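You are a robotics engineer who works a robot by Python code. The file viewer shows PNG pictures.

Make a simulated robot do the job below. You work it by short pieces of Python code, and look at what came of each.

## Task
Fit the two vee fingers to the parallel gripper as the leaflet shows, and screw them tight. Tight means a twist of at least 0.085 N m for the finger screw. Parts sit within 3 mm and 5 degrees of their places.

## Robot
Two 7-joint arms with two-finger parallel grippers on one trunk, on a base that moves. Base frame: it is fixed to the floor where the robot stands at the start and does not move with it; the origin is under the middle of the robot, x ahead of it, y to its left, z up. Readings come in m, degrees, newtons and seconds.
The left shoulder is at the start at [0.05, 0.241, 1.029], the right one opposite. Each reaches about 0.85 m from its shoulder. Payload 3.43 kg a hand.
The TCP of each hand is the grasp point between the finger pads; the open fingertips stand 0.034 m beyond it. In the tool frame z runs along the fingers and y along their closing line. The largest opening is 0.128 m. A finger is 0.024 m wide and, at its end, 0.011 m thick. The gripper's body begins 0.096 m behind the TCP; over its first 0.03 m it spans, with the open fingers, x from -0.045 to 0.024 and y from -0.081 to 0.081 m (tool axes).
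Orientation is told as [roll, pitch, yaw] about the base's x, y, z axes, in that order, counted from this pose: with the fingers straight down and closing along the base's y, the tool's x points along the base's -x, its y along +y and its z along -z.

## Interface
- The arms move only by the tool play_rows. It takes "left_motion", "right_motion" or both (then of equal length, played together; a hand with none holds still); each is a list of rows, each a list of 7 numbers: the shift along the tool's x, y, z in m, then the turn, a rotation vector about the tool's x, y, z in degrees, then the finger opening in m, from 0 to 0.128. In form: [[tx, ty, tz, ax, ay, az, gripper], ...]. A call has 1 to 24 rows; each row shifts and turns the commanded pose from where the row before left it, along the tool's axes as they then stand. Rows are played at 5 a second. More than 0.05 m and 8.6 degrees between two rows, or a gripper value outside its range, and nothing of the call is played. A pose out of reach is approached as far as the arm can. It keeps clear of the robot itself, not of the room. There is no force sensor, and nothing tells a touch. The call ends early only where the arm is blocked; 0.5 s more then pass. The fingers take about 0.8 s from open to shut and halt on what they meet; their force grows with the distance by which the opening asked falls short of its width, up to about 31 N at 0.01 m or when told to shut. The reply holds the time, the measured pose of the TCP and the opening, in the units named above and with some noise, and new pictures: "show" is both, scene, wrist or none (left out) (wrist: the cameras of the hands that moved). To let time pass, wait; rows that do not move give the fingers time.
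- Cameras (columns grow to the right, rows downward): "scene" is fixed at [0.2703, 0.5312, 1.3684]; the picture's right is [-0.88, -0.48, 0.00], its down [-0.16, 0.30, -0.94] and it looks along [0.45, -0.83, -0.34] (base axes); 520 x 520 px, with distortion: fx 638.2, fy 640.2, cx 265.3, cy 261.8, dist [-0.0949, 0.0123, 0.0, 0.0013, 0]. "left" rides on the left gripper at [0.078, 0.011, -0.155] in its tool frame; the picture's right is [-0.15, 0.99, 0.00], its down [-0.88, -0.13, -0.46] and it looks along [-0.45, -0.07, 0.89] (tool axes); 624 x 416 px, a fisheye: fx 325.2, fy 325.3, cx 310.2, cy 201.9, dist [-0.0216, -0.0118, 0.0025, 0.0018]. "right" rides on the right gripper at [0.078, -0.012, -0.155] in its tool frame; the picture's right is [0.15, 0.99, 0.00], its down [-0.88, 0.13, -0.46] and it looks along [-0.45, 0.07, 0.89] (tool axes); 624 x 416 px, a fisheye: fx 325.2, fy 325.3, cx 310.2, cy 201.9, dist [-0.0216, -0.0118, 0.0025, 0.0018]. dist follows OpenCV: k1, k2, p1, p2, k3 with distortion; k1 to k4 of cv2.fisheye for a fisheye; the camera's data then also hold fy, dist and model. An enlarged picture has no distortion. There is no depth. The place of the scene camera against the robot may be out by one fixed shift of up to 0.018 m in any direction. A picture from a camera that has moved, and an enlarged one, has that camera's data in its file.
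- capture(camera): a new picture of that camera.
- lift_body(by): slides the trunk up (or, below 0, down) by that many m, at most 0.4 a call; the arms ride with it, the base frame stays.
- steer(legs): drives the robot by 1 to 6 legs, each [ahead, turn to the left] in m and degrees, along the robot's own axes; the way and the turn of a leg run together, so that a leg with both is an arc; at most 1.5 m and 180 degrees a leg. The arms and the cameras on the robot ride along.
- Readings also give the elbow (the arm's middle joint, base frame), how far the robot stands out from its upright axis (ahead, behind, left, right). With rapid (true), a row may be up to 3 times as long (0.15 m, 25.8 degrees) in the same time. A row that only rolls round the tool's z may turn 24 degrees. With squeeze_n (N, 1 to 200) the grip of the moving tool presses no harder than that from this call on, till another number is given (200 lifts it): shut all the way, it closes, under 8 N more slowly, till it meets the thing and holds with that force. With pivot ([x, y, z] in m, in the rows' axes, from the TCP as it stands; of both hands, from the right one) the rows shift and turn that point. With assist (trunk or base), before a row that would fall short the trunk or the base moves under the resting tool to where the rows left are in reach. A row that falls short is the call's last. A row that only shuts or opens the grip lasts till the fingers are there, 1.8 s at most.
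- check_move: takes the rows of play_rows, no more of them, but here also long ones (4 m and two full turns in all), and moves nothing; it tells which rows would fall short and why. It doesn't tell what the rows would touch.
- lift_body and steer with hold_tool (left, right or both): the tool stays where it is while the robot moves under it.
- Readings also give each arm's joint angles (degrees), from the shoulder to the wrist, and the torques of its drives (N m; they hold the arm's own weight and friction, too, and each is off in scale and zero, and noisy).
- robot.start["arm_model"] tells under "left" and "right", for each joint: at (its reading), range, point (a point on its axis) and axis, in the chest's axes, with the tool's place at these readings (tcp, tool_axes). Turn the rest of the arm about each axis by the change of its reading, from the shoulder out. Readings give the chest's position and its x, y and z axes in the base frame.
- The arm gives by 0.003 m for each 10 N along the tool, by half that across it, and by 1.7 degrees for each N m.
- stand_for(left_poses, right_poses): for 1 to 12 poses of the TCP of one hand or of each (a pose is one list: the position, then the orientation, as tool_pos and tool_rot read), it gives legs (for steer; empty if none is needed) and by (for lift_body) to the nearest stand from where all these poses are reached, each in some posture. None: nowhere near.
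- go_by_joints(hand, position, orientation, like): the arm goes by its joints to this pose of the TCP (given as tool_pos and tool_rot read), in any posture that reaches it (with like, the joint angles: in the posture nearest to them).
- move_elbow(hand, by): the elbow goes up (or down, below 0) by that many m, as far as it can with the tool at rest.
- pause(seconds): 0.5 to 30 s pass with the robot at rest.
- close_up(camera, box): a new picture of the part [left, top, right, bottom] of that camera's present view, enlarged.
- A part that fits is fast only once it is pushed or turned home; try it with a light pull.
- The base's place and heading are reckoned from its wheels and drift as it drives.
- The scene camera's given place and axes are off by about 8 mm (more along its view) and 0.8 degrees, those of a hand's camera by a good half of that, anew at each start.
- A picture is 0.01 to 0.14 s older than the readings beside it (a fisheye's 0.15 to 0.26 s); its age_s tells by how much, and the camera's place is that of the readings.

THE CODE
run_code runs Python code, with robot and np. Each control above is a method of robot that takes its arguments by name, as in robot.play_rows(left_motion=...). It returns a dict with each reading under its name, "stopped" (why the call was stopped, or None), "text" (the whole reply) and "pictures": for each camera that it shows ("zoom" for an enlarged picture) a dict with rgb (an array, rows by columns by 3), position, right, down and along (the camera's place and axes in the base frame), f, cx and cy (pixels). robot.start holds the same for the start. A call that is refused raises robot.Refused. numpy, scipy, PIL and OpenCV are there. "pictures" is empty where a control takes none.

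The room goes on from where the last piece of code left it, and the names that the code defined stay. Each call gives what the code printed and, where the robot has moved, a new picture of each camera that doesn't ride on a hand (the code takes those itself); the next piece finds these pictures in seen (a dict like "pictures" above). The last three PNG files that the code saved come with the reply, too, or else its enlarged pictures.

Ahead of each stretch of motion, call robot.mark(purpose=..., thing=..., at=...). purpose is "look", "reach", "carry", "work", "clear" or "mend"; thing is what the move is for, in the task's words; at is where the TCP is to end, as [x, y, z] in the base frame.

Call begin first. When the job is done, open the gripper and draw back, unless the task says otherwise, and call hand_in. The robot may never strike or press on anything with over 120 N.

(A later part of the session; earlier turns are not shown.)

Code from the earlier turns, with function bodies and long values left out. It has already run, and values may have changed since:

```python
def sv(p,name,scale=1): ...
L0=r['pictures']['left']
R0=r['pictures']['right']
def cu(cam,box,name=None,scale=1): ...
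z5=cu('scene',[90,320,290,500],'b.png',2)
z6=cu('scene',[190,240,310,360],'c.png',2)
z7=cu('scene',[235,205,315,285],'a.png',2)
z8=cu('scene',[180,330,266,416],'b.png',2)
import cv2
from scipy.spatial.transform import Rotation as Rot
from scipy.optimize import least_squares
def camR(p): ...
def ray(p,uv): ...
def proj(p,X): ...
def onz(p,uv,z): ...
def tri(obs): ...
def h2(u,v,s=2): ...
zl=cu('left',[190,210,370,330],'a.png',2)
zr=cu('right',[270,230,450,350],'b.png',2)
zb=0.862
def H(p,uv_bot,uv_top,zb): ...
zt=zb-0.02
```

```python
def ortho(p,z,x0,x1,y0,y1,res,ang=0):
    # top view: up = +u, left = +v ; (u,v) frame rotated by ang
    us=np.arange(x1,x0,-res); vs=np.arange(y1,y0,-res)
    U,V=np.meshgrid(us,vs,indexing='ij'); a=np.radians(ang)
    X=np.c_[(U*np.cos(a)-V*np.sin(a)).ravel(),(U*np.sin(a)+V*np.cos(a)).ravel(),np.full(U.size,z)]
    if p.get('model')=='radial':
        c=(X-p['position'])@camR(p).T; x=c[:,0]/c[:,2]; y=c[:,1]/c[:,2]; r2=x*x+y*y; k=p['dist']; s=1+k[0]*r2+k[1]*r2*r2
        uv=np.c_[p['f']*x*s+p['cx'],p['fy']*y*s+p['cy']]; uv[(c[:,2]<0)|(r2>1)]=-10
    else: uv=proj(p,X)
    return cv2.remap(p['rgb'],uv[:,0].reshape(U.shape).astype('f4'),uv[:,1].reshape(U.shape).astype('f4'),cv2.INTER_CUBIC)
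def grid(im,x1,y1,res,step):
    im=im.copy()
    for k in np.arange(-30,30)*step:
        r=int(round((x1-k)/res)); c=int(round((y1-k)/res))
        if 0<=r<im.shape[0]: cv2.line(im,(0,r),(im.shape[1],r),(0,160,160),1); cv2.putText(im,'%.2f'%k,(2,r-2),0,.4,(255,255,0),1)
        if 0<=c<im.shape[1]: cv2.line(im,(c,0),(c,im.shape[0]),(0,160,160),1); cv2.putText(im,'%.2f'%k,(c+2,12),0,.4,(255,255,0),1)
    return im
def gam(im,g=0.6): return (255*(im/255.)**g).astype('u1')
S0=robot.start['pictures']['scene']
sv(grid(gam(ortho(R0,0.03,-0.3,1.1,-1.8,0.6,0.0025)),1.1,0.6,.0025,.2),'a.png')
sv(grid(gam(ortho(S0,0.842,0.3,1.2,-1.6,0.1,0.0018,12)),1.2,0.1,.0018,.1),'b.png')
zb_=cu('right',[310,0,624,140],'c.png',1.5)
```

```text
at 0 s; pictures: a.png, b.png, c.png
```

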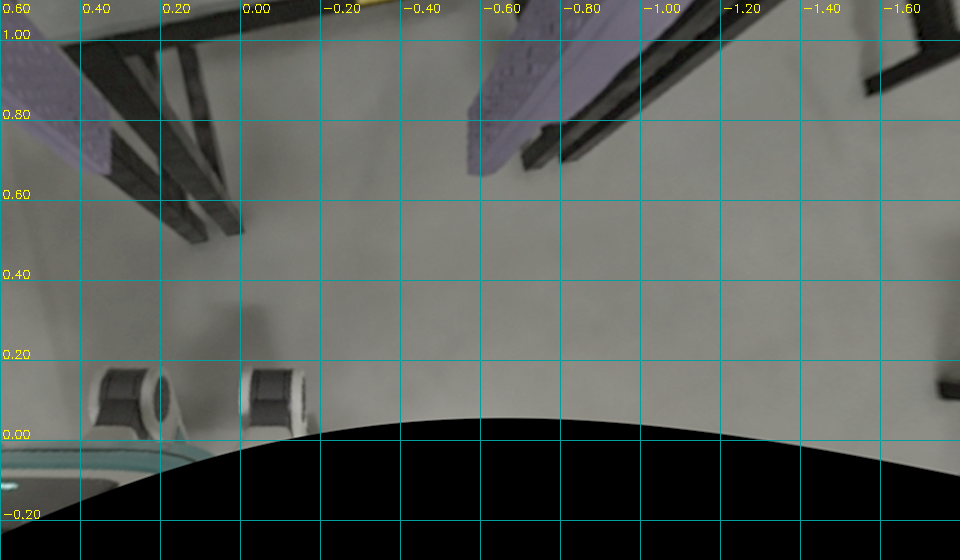

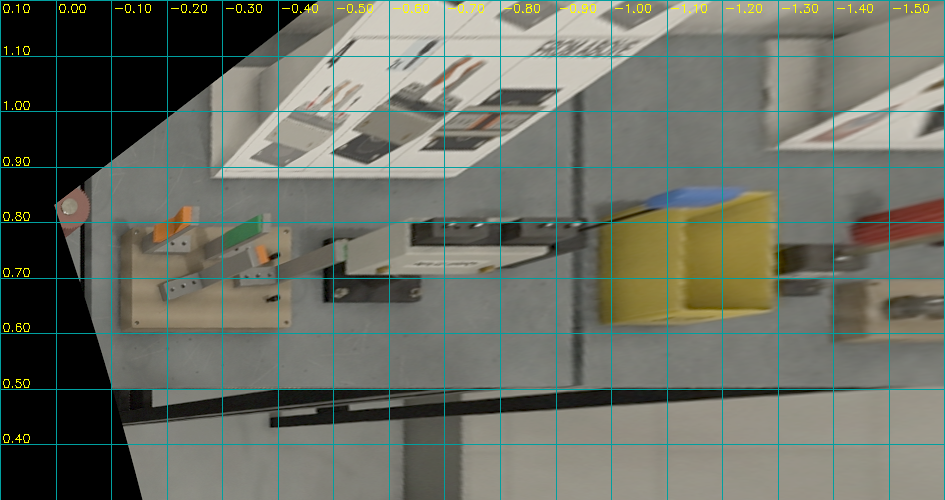

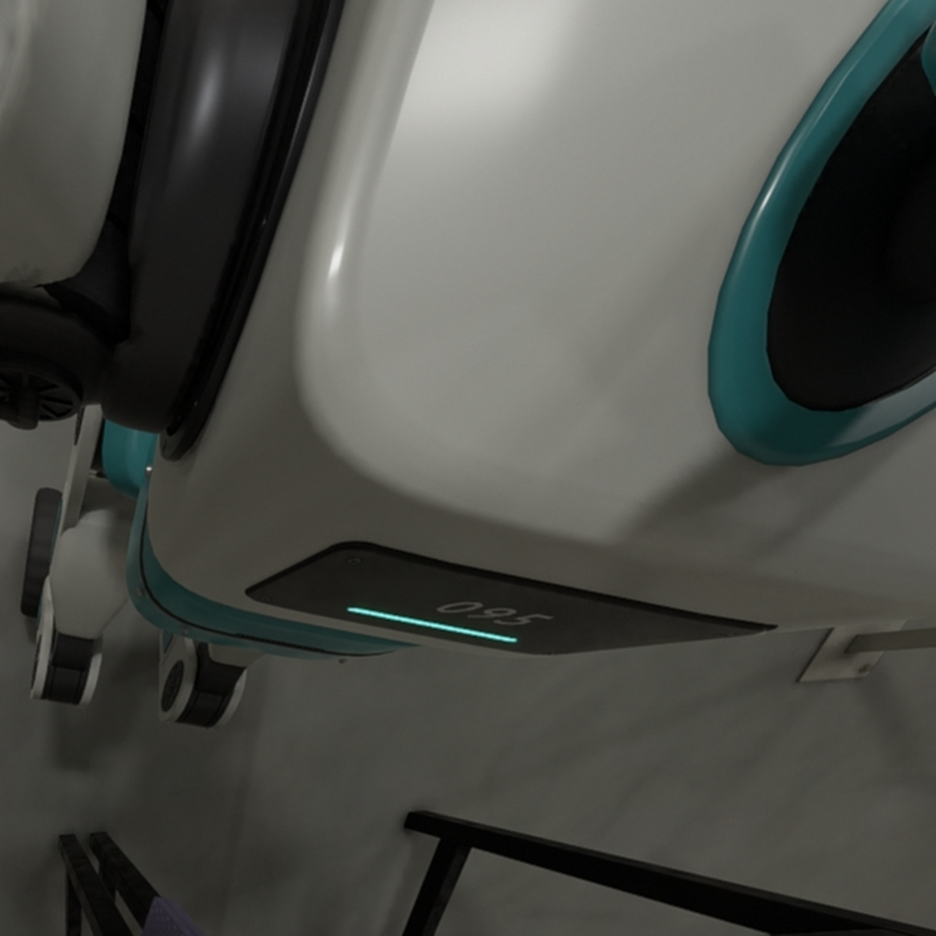

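```python
AM=robot.start['arm_model']
R00=np.diag([-1.,1,-1])
def rpy2R(rpy): return Rot.from_euler('xyz',rpy,degrees=True).as_matrix()@R00
def R2rpy(R): return Rot.from_matrix(R@R00.T).as_euler('xyz',degrees=True)
def fk(h,q,full=False):
    m=AM[h]; T=np.eye(4); pts=[];axs=[]
    for i in range(7):
        a=np.array(m['axis'][i]); a=a/np.linalg.norm(a); p=np.array(m['point'][i])
        pts.append(T[:3,:3]@p+T[:3,3]); axs.append(T[:3,:3]@a)
        Ri=Rot.from_rotvec(a*np.radians(q[i]-m['at'][i])).as_matrix(); Ti=np.eye(4); Ti[:3,:3]=Ri; Ti[:3,3]=p-Ri@p; T=T@Ti
    P=T[:3,:3]@np.array(m['tcp'])+T[:3,3]; R=T[:3,:3]@np.array(m['tool_axes']).T
    return (P,R,np.array(pts),np.array(axs)) if full else (P,R)
def ik(h,P,R,q0,w=0.0005):
    rg=np.array(AM[h]['range']); q0=np.clip(q0,rg[:,0]+.1,rg[:,1]-.1)
    def f(q):
        p,r=fk(h,q); return np.r_[(p-P)*100,Rot.from_matrix(r@R.T).as_rotvec()*30,(q-q0)*w]
    s=least_squares(f,q0,bounds=(rg[:,0],rg[:,1])); return s.x,np.linalg.norm(s.fun[:6])
def follow(h,q,P0,R0,P1,R1,n=12):
    rv=Rot.from_matrix(R1@R0.T).as_rotvec()
    for t in np.linspace(0,1,n+1)[1:]:
        q,e=ik(h,P0+(P1-P0)*t,Rot.from_rotvec(rv*t).as_matrix()@R0,q)
    return q,e
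for cz in [1.03,1.13,1.2]:
  print('chest',cz)
  u0,v0=0.24,-0.58
  for h,L in dict(left=[('A',.672,-.215,.92,-72),('jawL',.725,-.555,.98,-90),('B',.742,-.125,.92,-90),('jawR',.725,-.645,.98,-90),('scr',.648,-.347,.90,0),('holeL',.725,-.532,.97,0),('holeR',.725,-.666,.97,0)],right=[('key',.73,-.80,.98,90),('holeR',.725,-.666,1.06,0),('holeL',.725,-.532,1.06,0)]).items():
    q=np.array(AM[h]['at']); P,R=fk(h,q)
    for n,u,v,z,yaw in L:
        P1=np.array([u-u0,v-v0,z-cz]); R1=rpy2R([0,0,yaw]); q,e=follow(h,q,P,R,P1,R1,6); P,R=P1,R1
        print(' ',h,n,np.round(q),round(e,3),np.round(fk(h,q,True)[2][3],2))
```

```text
chest 1.03
  left A [  91.   59.  -66.  123.  -83.  115. -172.] 14.289 [0.23 0.5  0.01]
  left jawL [  96.   11.  -65.   95.  -87.  115. -172.] 10.732 [0.35 0.28 0.04]
  left B [ 140.   48. -147.  128. -106.   69. -172.] 26.216 [0.2  0.46 0.15]
  left jawR [  98.   -0.  -67.   84.  -90.  111. -172.] 10.538 [0.36 0.22 0.05]
  left scr [  84.   50.  -63.  112.  -84.  113. -118.] 0.0 [ 0.26  0.47 -0.01]
  left holeL [  98.   12.  -68.   75.  -88.  115. -115.] 0.0 [0.35 0.29 0.05]
  left holeR [ 103.  -12.  -71.   49.  -91.  110. -117.] 0.0 [0.34 0.16 0.07]
  right key [ -66.  142.   95.  115.  -76.  104. -172.] 16.984 [ 0.28 -0.42  0.11]
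  right holeR [ -58.  147.   90.   88.  -63.   99. -120.] 7.058 [ 0.28 -0.39  0.14]
  right holeL [ -58.  147.   90.   98.  -61.   84. -112.] 15.865 [ 0.28 -0.39  0.14]
chest 1.13
  left A [ 135.   51. -147.  128.  -97.   64. -172.] 12.905 [0.21 0.48 0.13]
  left jawL [  97.   15.  -84.  101.  -90.   97. -172.] 10.077 [0.35 0.3  0.04]
  left B [ 124.   50. -147.  123. -117.   63. -172.] 23.22 [0.23 0.47 0.1 ]
  left jawR [  98.    3.  -86.   89.  -90.   93. -172.] 9.526 [0.36 0.24 0.05]
  left scr [  84.   55.  -82.  116.  -91.   94. -119.] 0.0 [ 0.24  0.48 -0.02]
  left holeL [  93.   17.  -81.   83.  -88.  100. -113.] 0.0 [0.35 0.31 0.02]
  left holeR [  95.   -8.  -82.   59.  -89.   99. -112.] 0.0 [0.35 0.18 0.03]
  right key [ -48.  147.   48.  125.  -91.   61. -172.] 15.455 [ 0.26 -0.4   0.17]
  right holeR [ -66.  147.   87.   94.  -69.   92. -118.] 5.009 [ 0.3  -0.39  0.11]
  right holeL [ -66.  147.   87.  103.  -69.   78. -109.] 14.329 [ 0.3  -0.39  0.11]
chest 1.2
  left A [ 123.   52. -147.  124. -105.   59. -172.] 11.155 [0.23 0.48 0.1 ]
  left jawL [ 104.   15. -105.  103.  -90.   76. -172.] 9.339 [0.35 0.3  0.07]
  left B [ 113.   51. -147.  116. -127.   56. -172.] 21.207 [0.24 0.48 0.06]
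  left jawR [ 100.    2. -100.   91.  -90.   79. -172.] 8.875 [0.36 0.23 0.05]
  left scr [  88.   54.  -99.  114.  -96.   80. -119.] 0.0 [ 0.25  0.48 -0.01]
  left holeL [  93.   18.  -93.   85.  -87.   88. -113.] 0.0 [0.35 0.32 0.01]
  left holeR [  92.   -7.  -93.   62.  -87.   89. -112.] 0.0 [0.36 0.19 0.01]
  right key [ -51.  147.   36.  125. -101.   48. -172.] 13.258 [ 0.27 -0.4   0.16]
  right holeR [ -66.  147.   76.   98.  -71.   81. -118.] 4.643 [ 0.3  -0.39  0.11]
  right holeL [ -66.  147.   78.  107.  -71.   70. -109.] 14.145 [ 0.3  -0.39  0.11]
at 0 s; pictures: none, as the robot has not moved
```

```python
za=cu('right',[0,0,310,140],'a.png',1.5)
sv(grid(gam(ortho(za,0.03,-1.0,1.1,-1.8,0.6,0.0025)),1.1,0.6,.0025,.2),'b.png')
print(robot.stand_for(left_poses=[[0.70,-0.07,0.92,0,0,120],[0.755,0.03,0.92,0,0,102],[0.85,-0.48,0.99,0,0,102]],right_poses=[[0.88,-0.63,0.98,0,0,-78],[0.82,-0.37,1.06,0,0,-78]])['text'])
```

```text
legs: [[0.0, -45.0], [0.6364, 0.0], [0.0, 45.0]]
by: 0.1
at 0 s; pictures: scene, a.png, b.png
```

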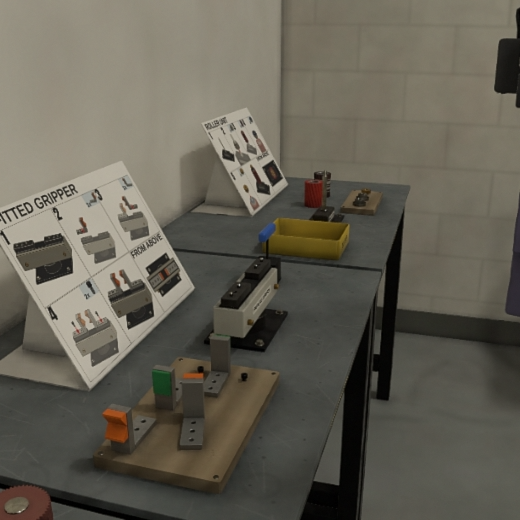

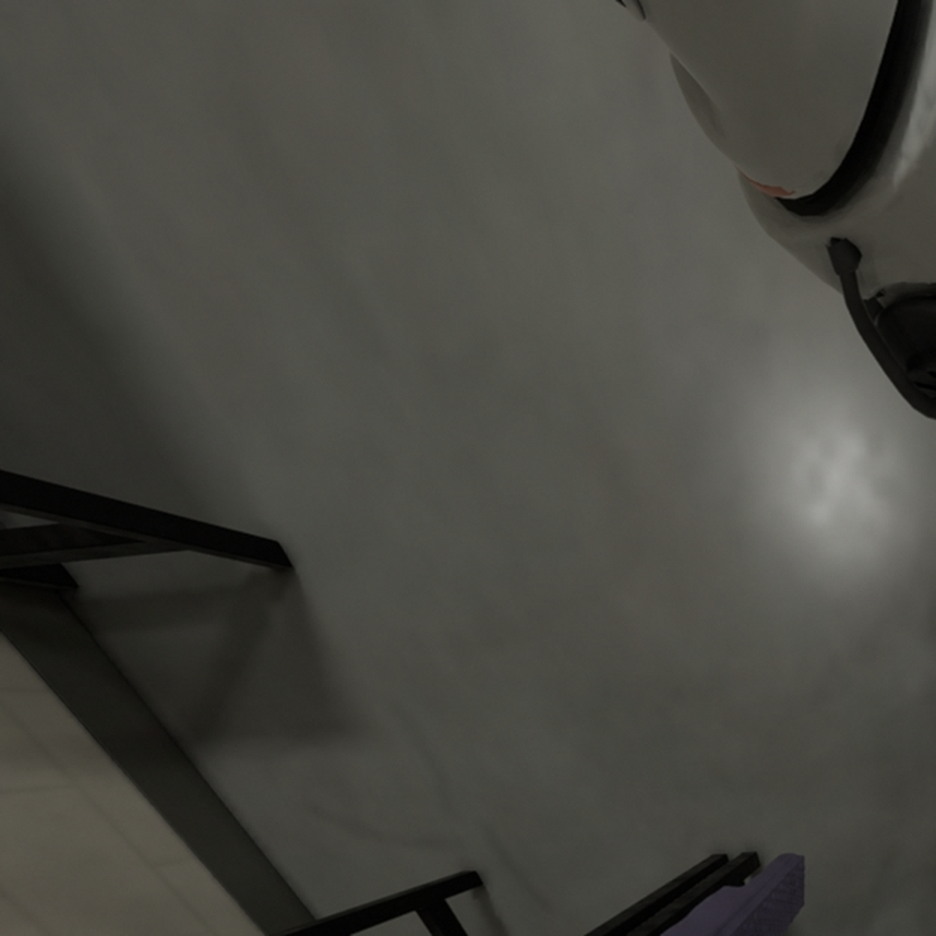

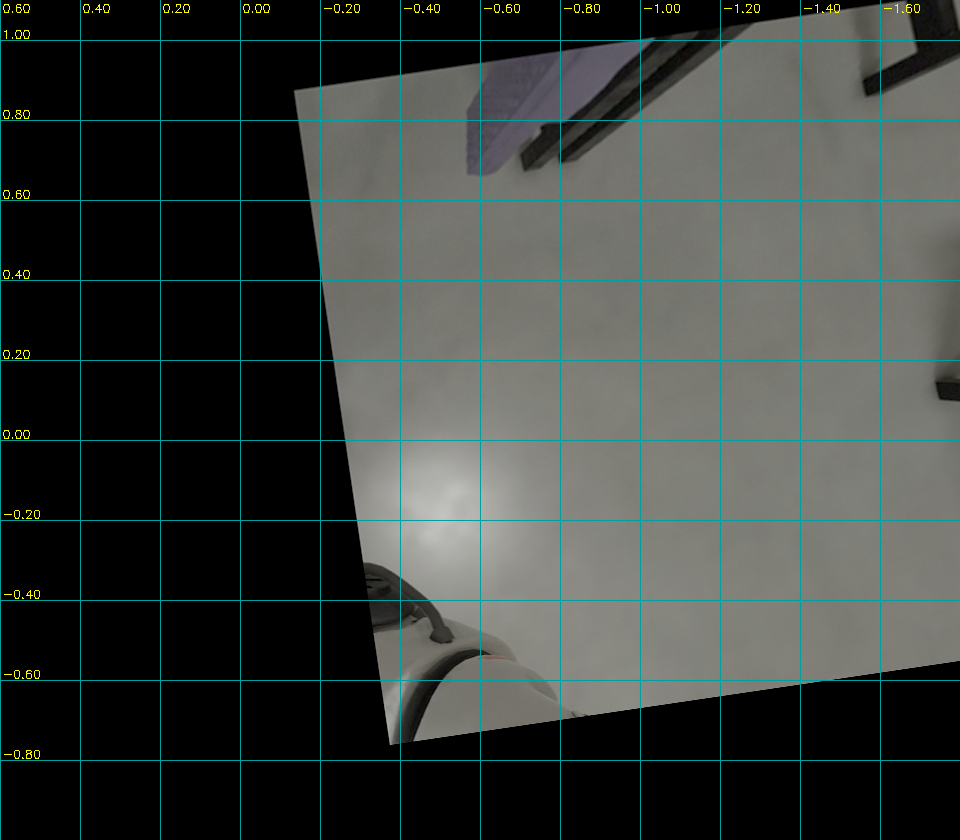

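```python
robot.mark(purpose='reach',thing='vee finger',at=[0.70,-0.07,1.02])
r=robot.lift_body(by=0.1); print(r['stopped'])
r=robot.steer(legs=[[0,-70],[0.427,0],[0.261,82]]); print(r['text']); last=r
L1=robot.capture(camera='left')['pictures']['left']; sv(L1,'a.png',1.5)
R1=robot.capture(camera='right')['pictures']['right']; sv(R1,'b.png',1.5)
```

```text
None
time_s: 11.1
left_tool_pos: [0.6289, -0.4477, 1.3228]
left_tool_rot: [-0.2, 0.0, 10.7]
left_gripper_width: 0.1279
left_joint angles: [158.0, 8.5, -105.1, 64.0, -26.1, 115.6, -118.2]
left_joint torques: [5.39, 1.99, 3.3, -3.29, 0.05, -0.04, 0.01]
left_elbow: [0.4577, -0.25, 1.4136]
right_tool_pos: [0.676, -0.7007, 1.2579]
right_tool_rot: [0.0, -0.1, 10.5]
right_gripper_width: 0.128
right_joint angles: [-7.6, 144.8, 50.8, 93.8, -29.1, 107.7, -135.3]
right_joint torques: [6.57, 2.79, 2.08, -5.03, 0.04, 0.06, -0.12]
right_elbow: [0.507, -0.9271, 1.3829]
trunk travel left (down, up): [-0.298, 0.103]
robot x, y, heading: [0.3384, -0.5435, 10.5]
stands out: [0.351, 0.28, 0.338, 0.482]
chest position: [0.3376, -0.5433, 1.1267]
chest axes: [[0.9834, 0.1817, 0.0002], [-0.1817, 0.9834, 0.0001], [-0.0002, -0.0001, 1.0]]
cut short: leg 3
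at 11 s; pictures: scene, a.png, b.png
```

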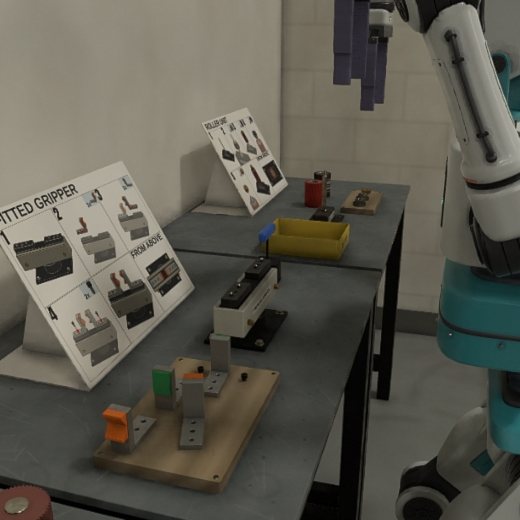

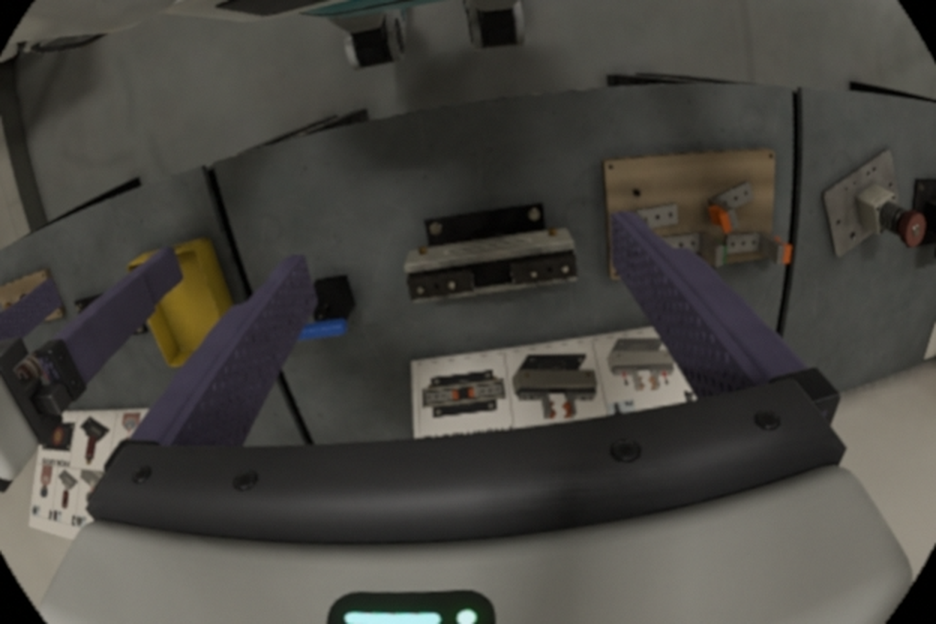

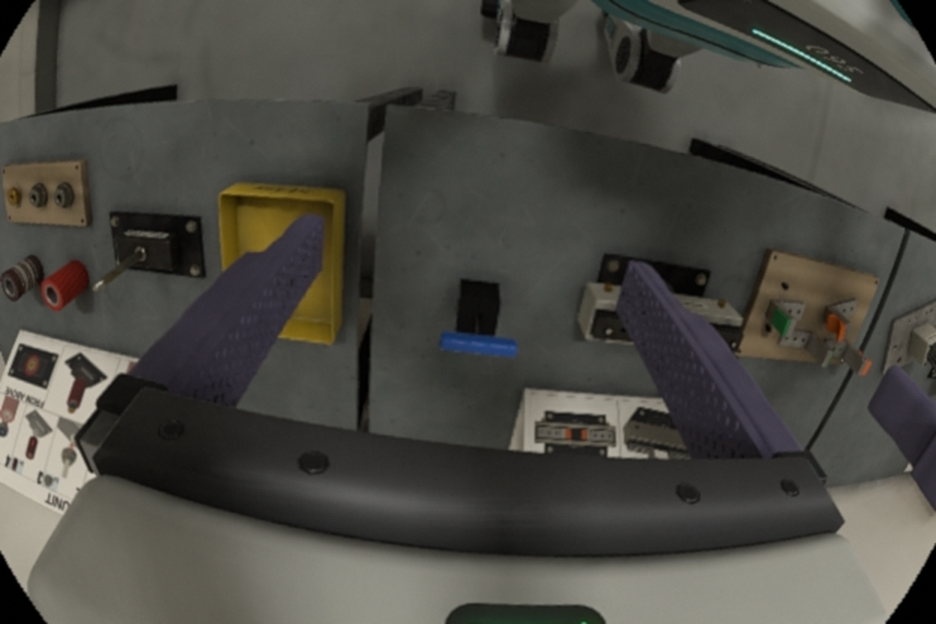

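```python
print(last['stopped'], [k for k in last])
a1=cu('left',[395,85,535,195],'a.png',2)
a2=cu('left',[265,110,395,220],'b.png',2)
a3=cu('right',[480,150,600,260],'c.png',2)
```

```text
None ['stopped', 'text', 'time_s', 'left_tool_pos', 'left_tool_rot', 'left_gripper_width', 'left_joint angles', 'left_joint torques', 'left_elbow', 'right_tool_pos', 'right_tool_rot', 'right_gripper_width', 'right_joint angles', 'right_joint torques', 'right_elbow', 'trunk travel left (down, up)', 'robot x, y, heading', 'stands out', 'chest position', 'chest axes', 'cut short', 'pictures']
at 11 s; pictures: a.png, b.png, c.png
```

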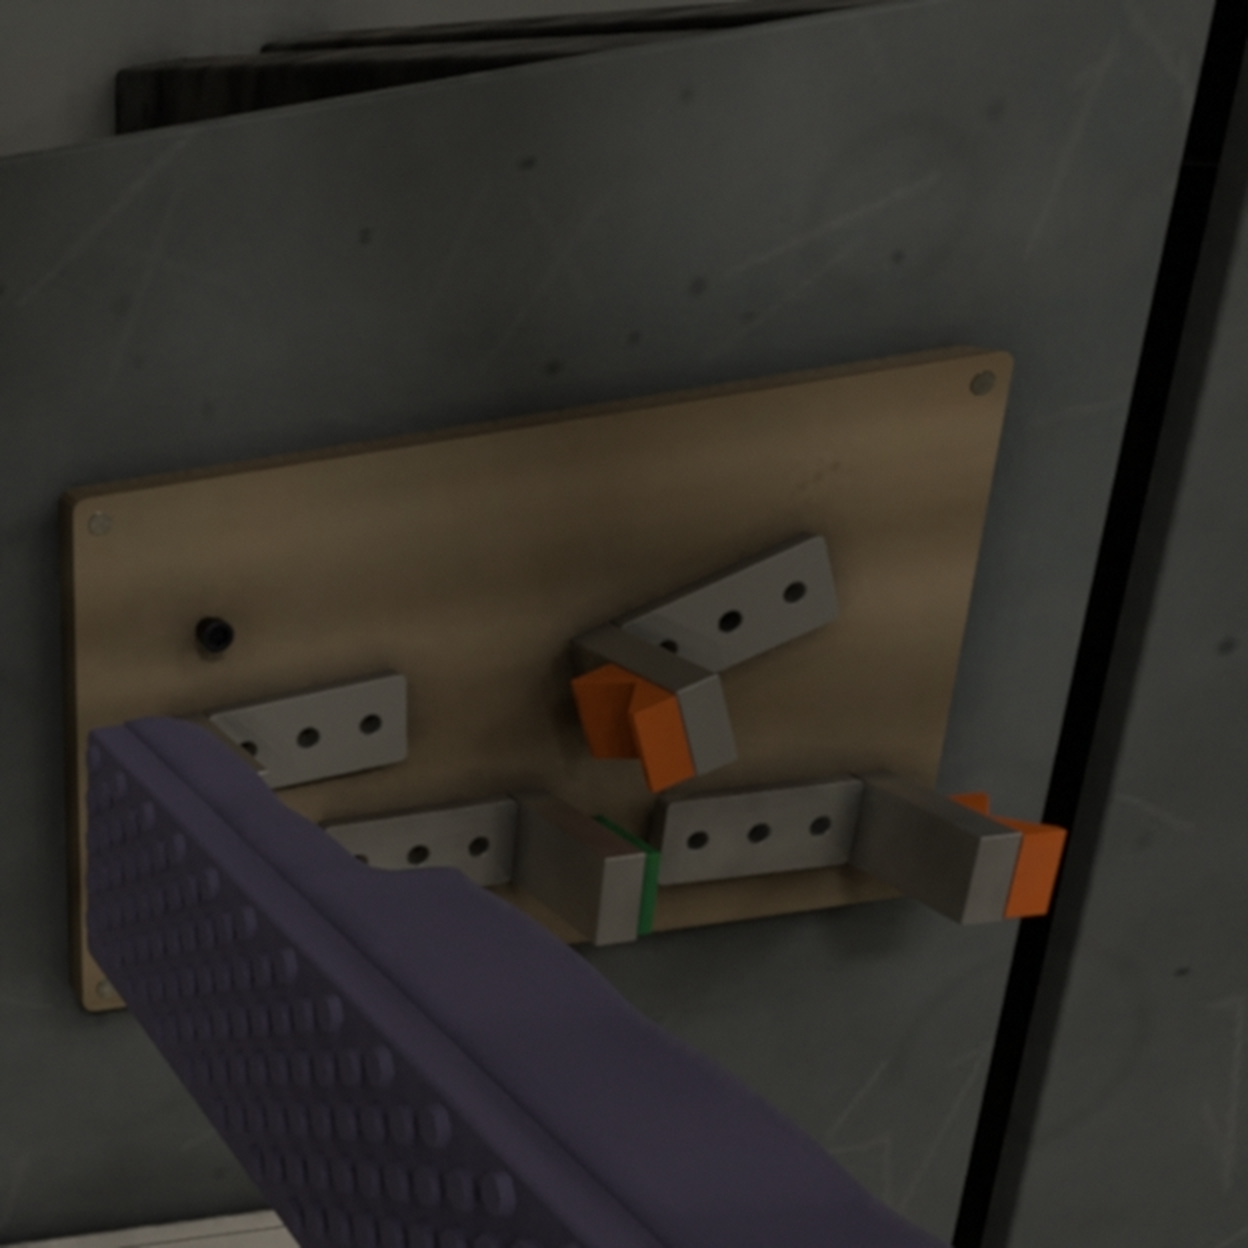

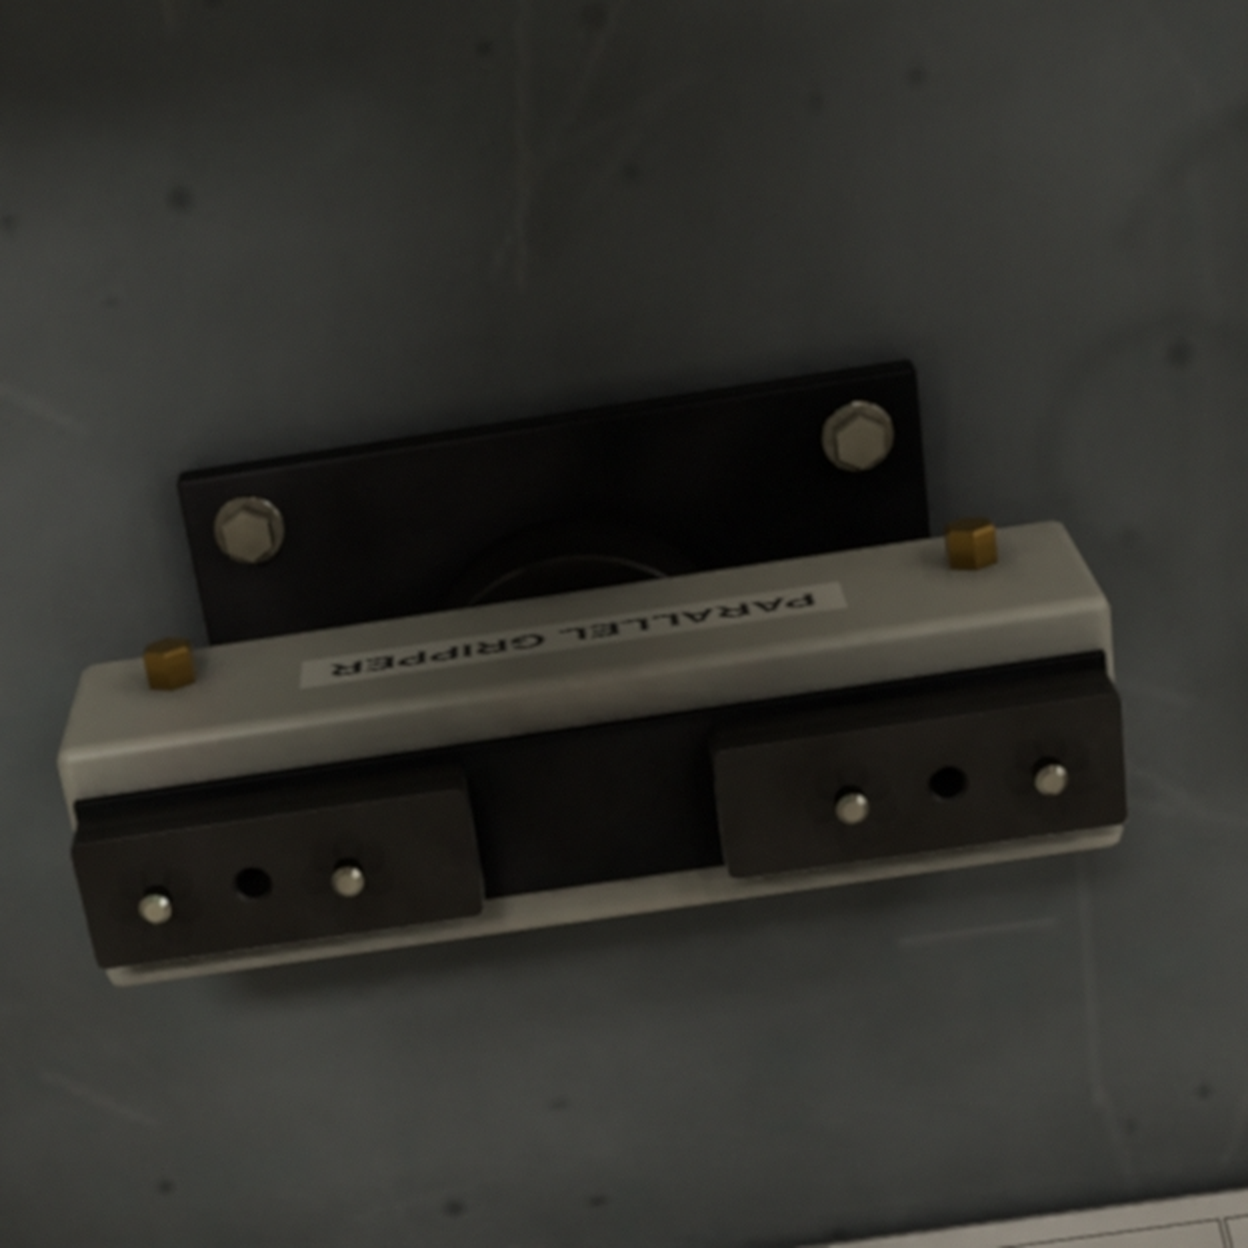

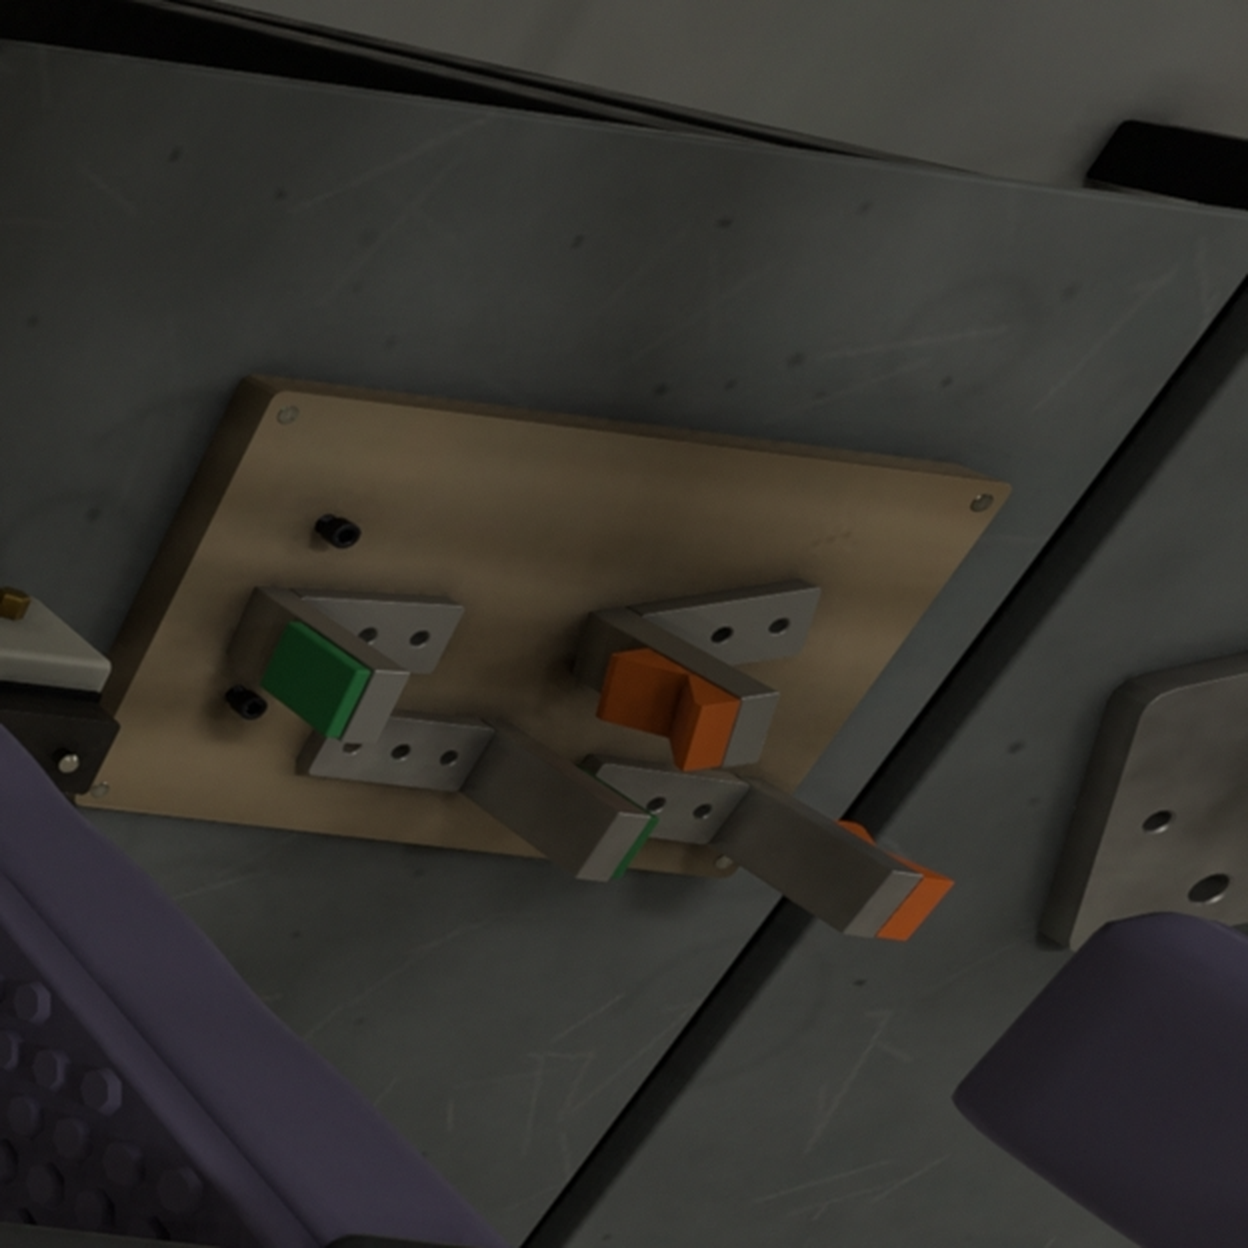

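```python
for p in (L1,a1,a2): print(p['position'],p['right'],p['along'])
a4=cu('right',[270,165,370,265],'a.png',2)
a5=cu('right',[375,155,505,255],'b.png',2)
a6=cu('scene',[300,0,420,120],'c.png',2)
```

```text
[ 0.5498 -0.4507  1.4787] [-0.0372  0.9993 -0.0014] [ 0.4554  0.0157 -0.8901]
[ 0.5498 -0.4507  1.4787] [-0.0372  0.9993 -0.0014] [ 0.4554  0.0157 -0.8901]
[ 0.5498 -0.4507  1.4787] [-0.0372  0.9993 -0.0014] [ 0.4554  0.0157 -0.8901]
at 11 s; pictures: a.png, b.png, c.png
```

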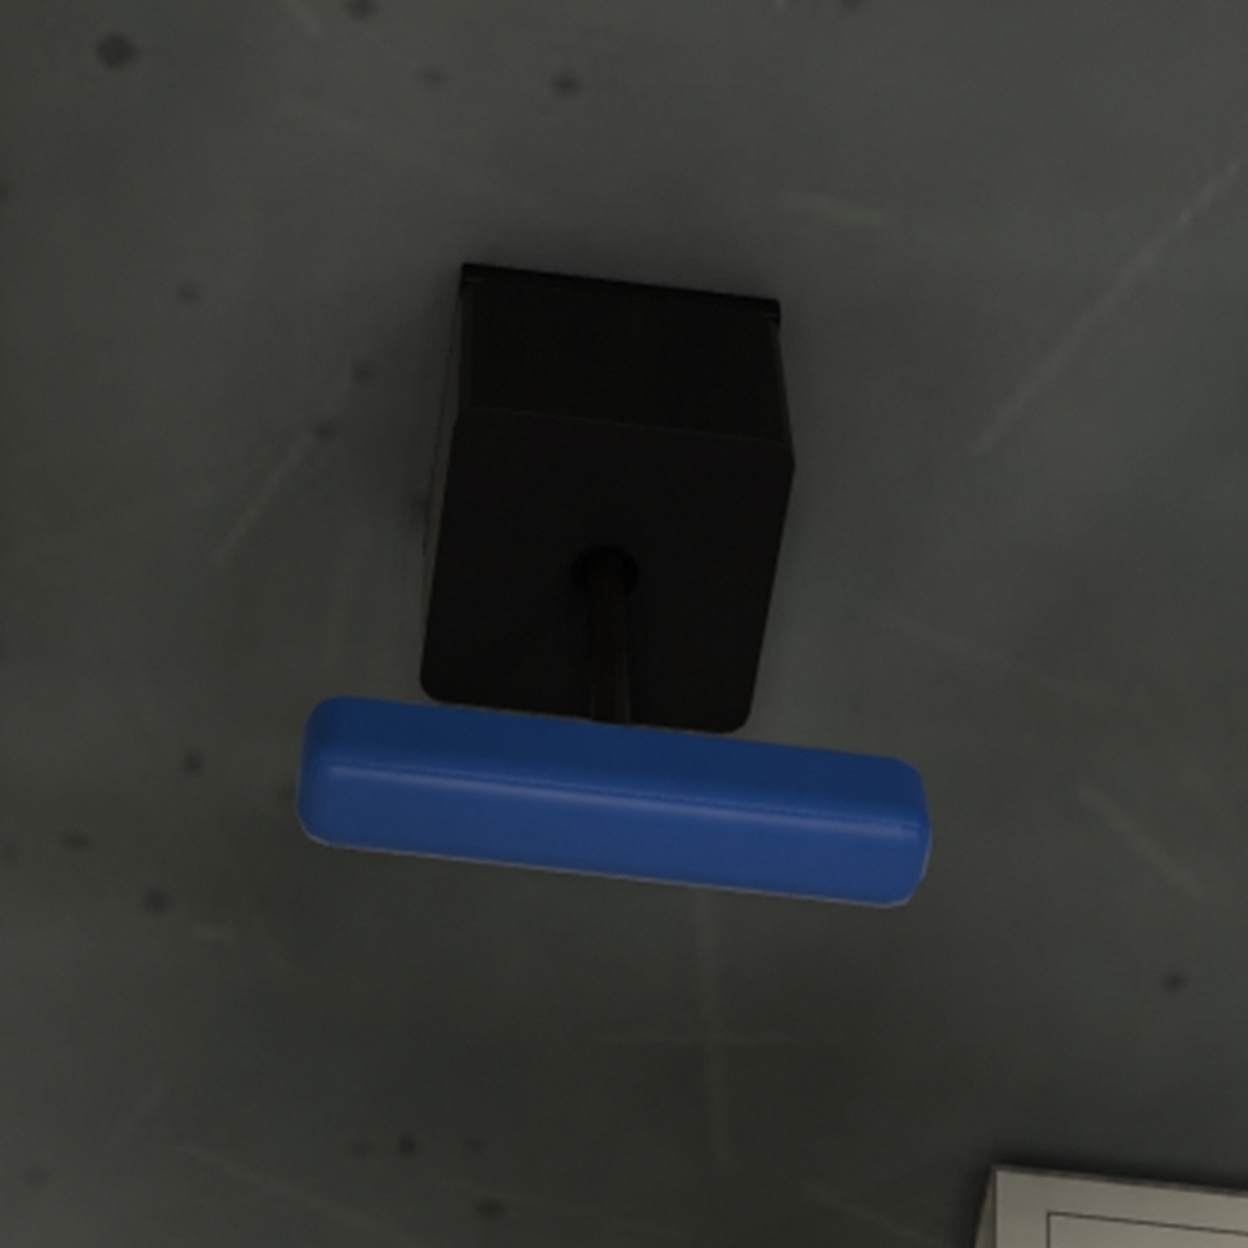

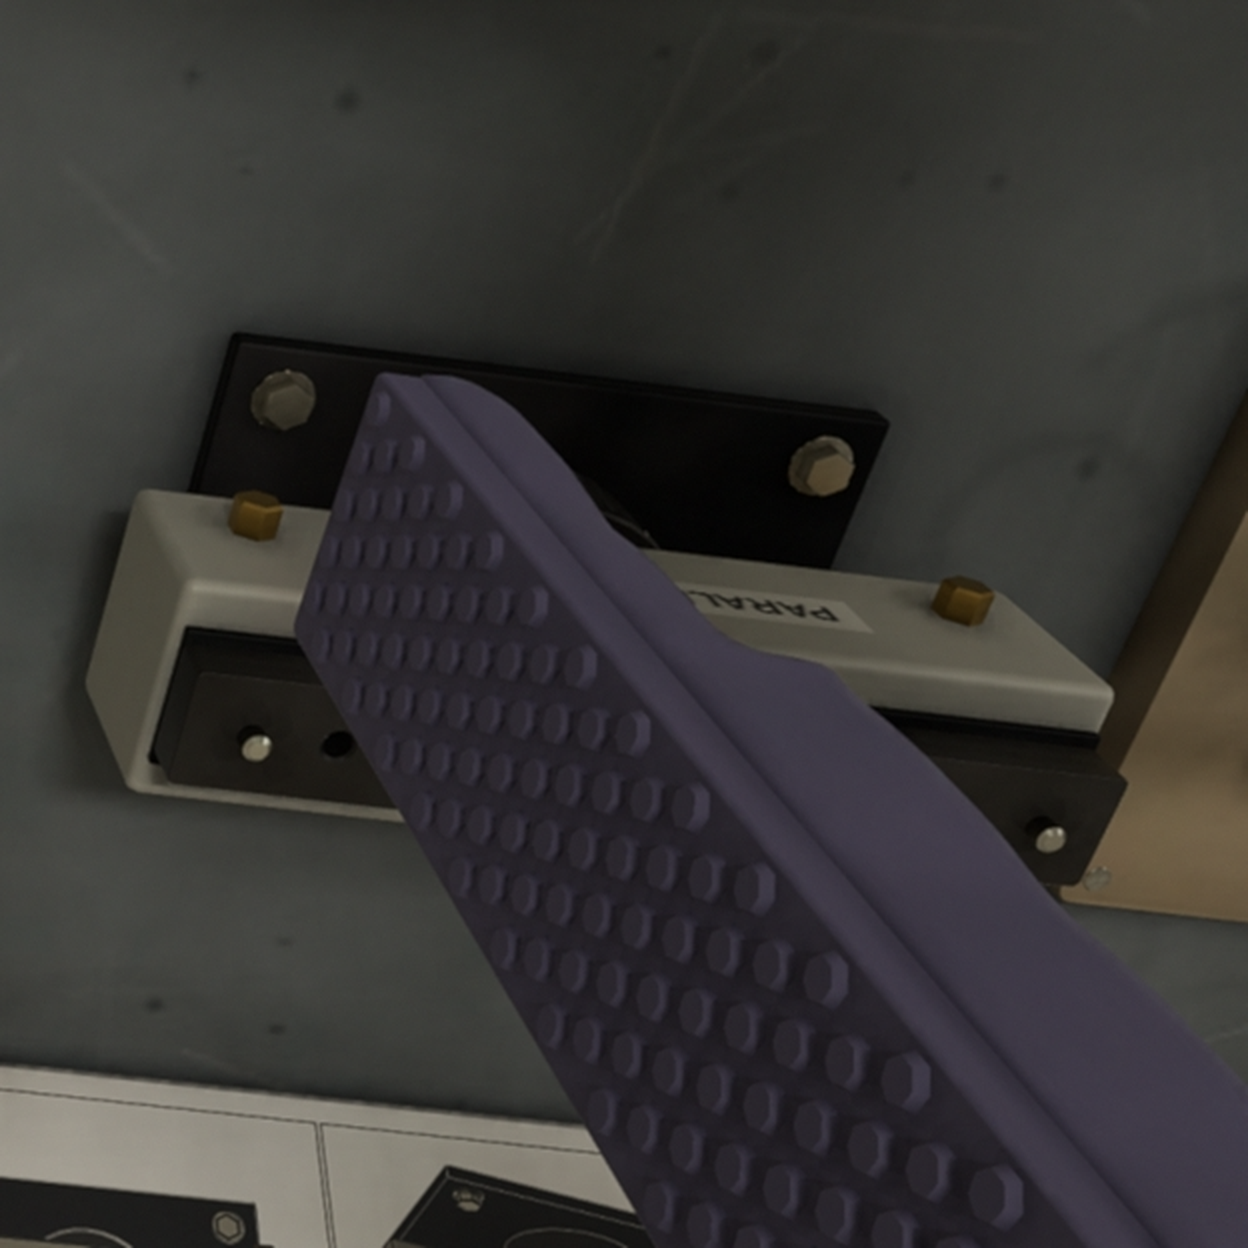

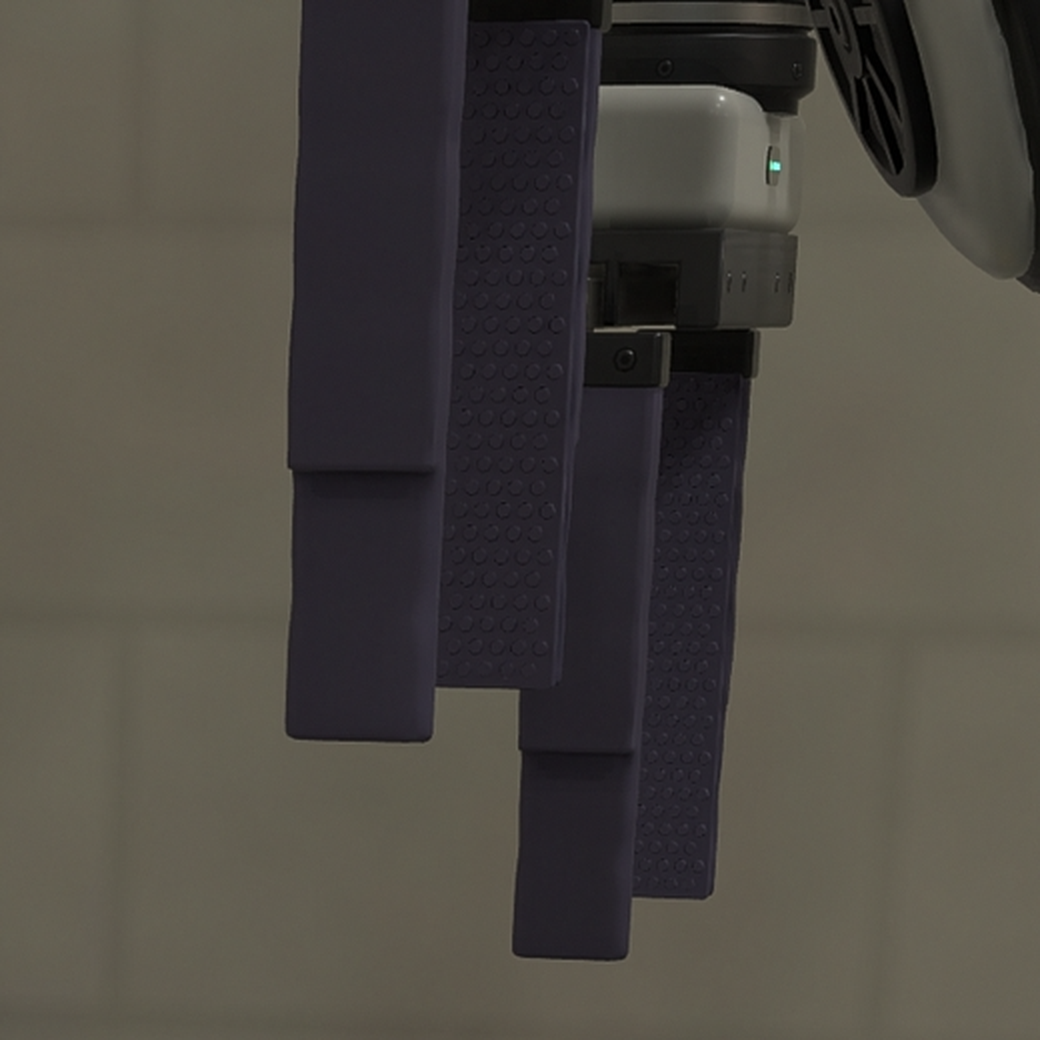

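```python
from scipy.sparse import lil_matrix
def nomcam(h):
    # camera pose in tool frame, from the start data (fixed)
    s=1 if h=='left' else -1
    p=L0 if h=='left' else R0
    return p
# camera-in-tool nominal from description, orthonormalised and refined with the data
def toolof(r,h): return np.array(r[h+'_tool_pos']),rpy2R(r[h+'_tool_rot'])
for h,ps in dict(left=[(L0,robot.start),(L1,last)],right=[(R0,robot.start),(R1,last)]).items():
    for p,r in ps:
        P,R=toolof(r,h); print(h,R.T@(p['position']-P),(camR(p)@R).ravel())
```

```text
left [ 0.0773  0.0116 -0.1567] [-0.1444  0.9895 -0.0008 -0.8808 -0.1289 -0.4558 -0.4511 -0.065   0.89  ]
left [ 0.0783  0.0112 -0.1559] [-0.149   0.9888 -0.0021 -0.8803 -0.1335 -0.4553 -0.4504 -0.066   0.8903]
right [ 0.0805 -0.0107 -0.1559] [ 0.1457  0.9894 -0.0001 -0.8791  0.1294 -0.4587 -0.4538  0.0669  0.8886]
right [ 0.078 -0.012 -0.156] [ 0.1446  0.9895 -0.0002 -0.8807  0.1286 -0.4561 -0.4512  0.0661  0.89  ]
at 11 s; pictures: none, as the robot has not moved
```

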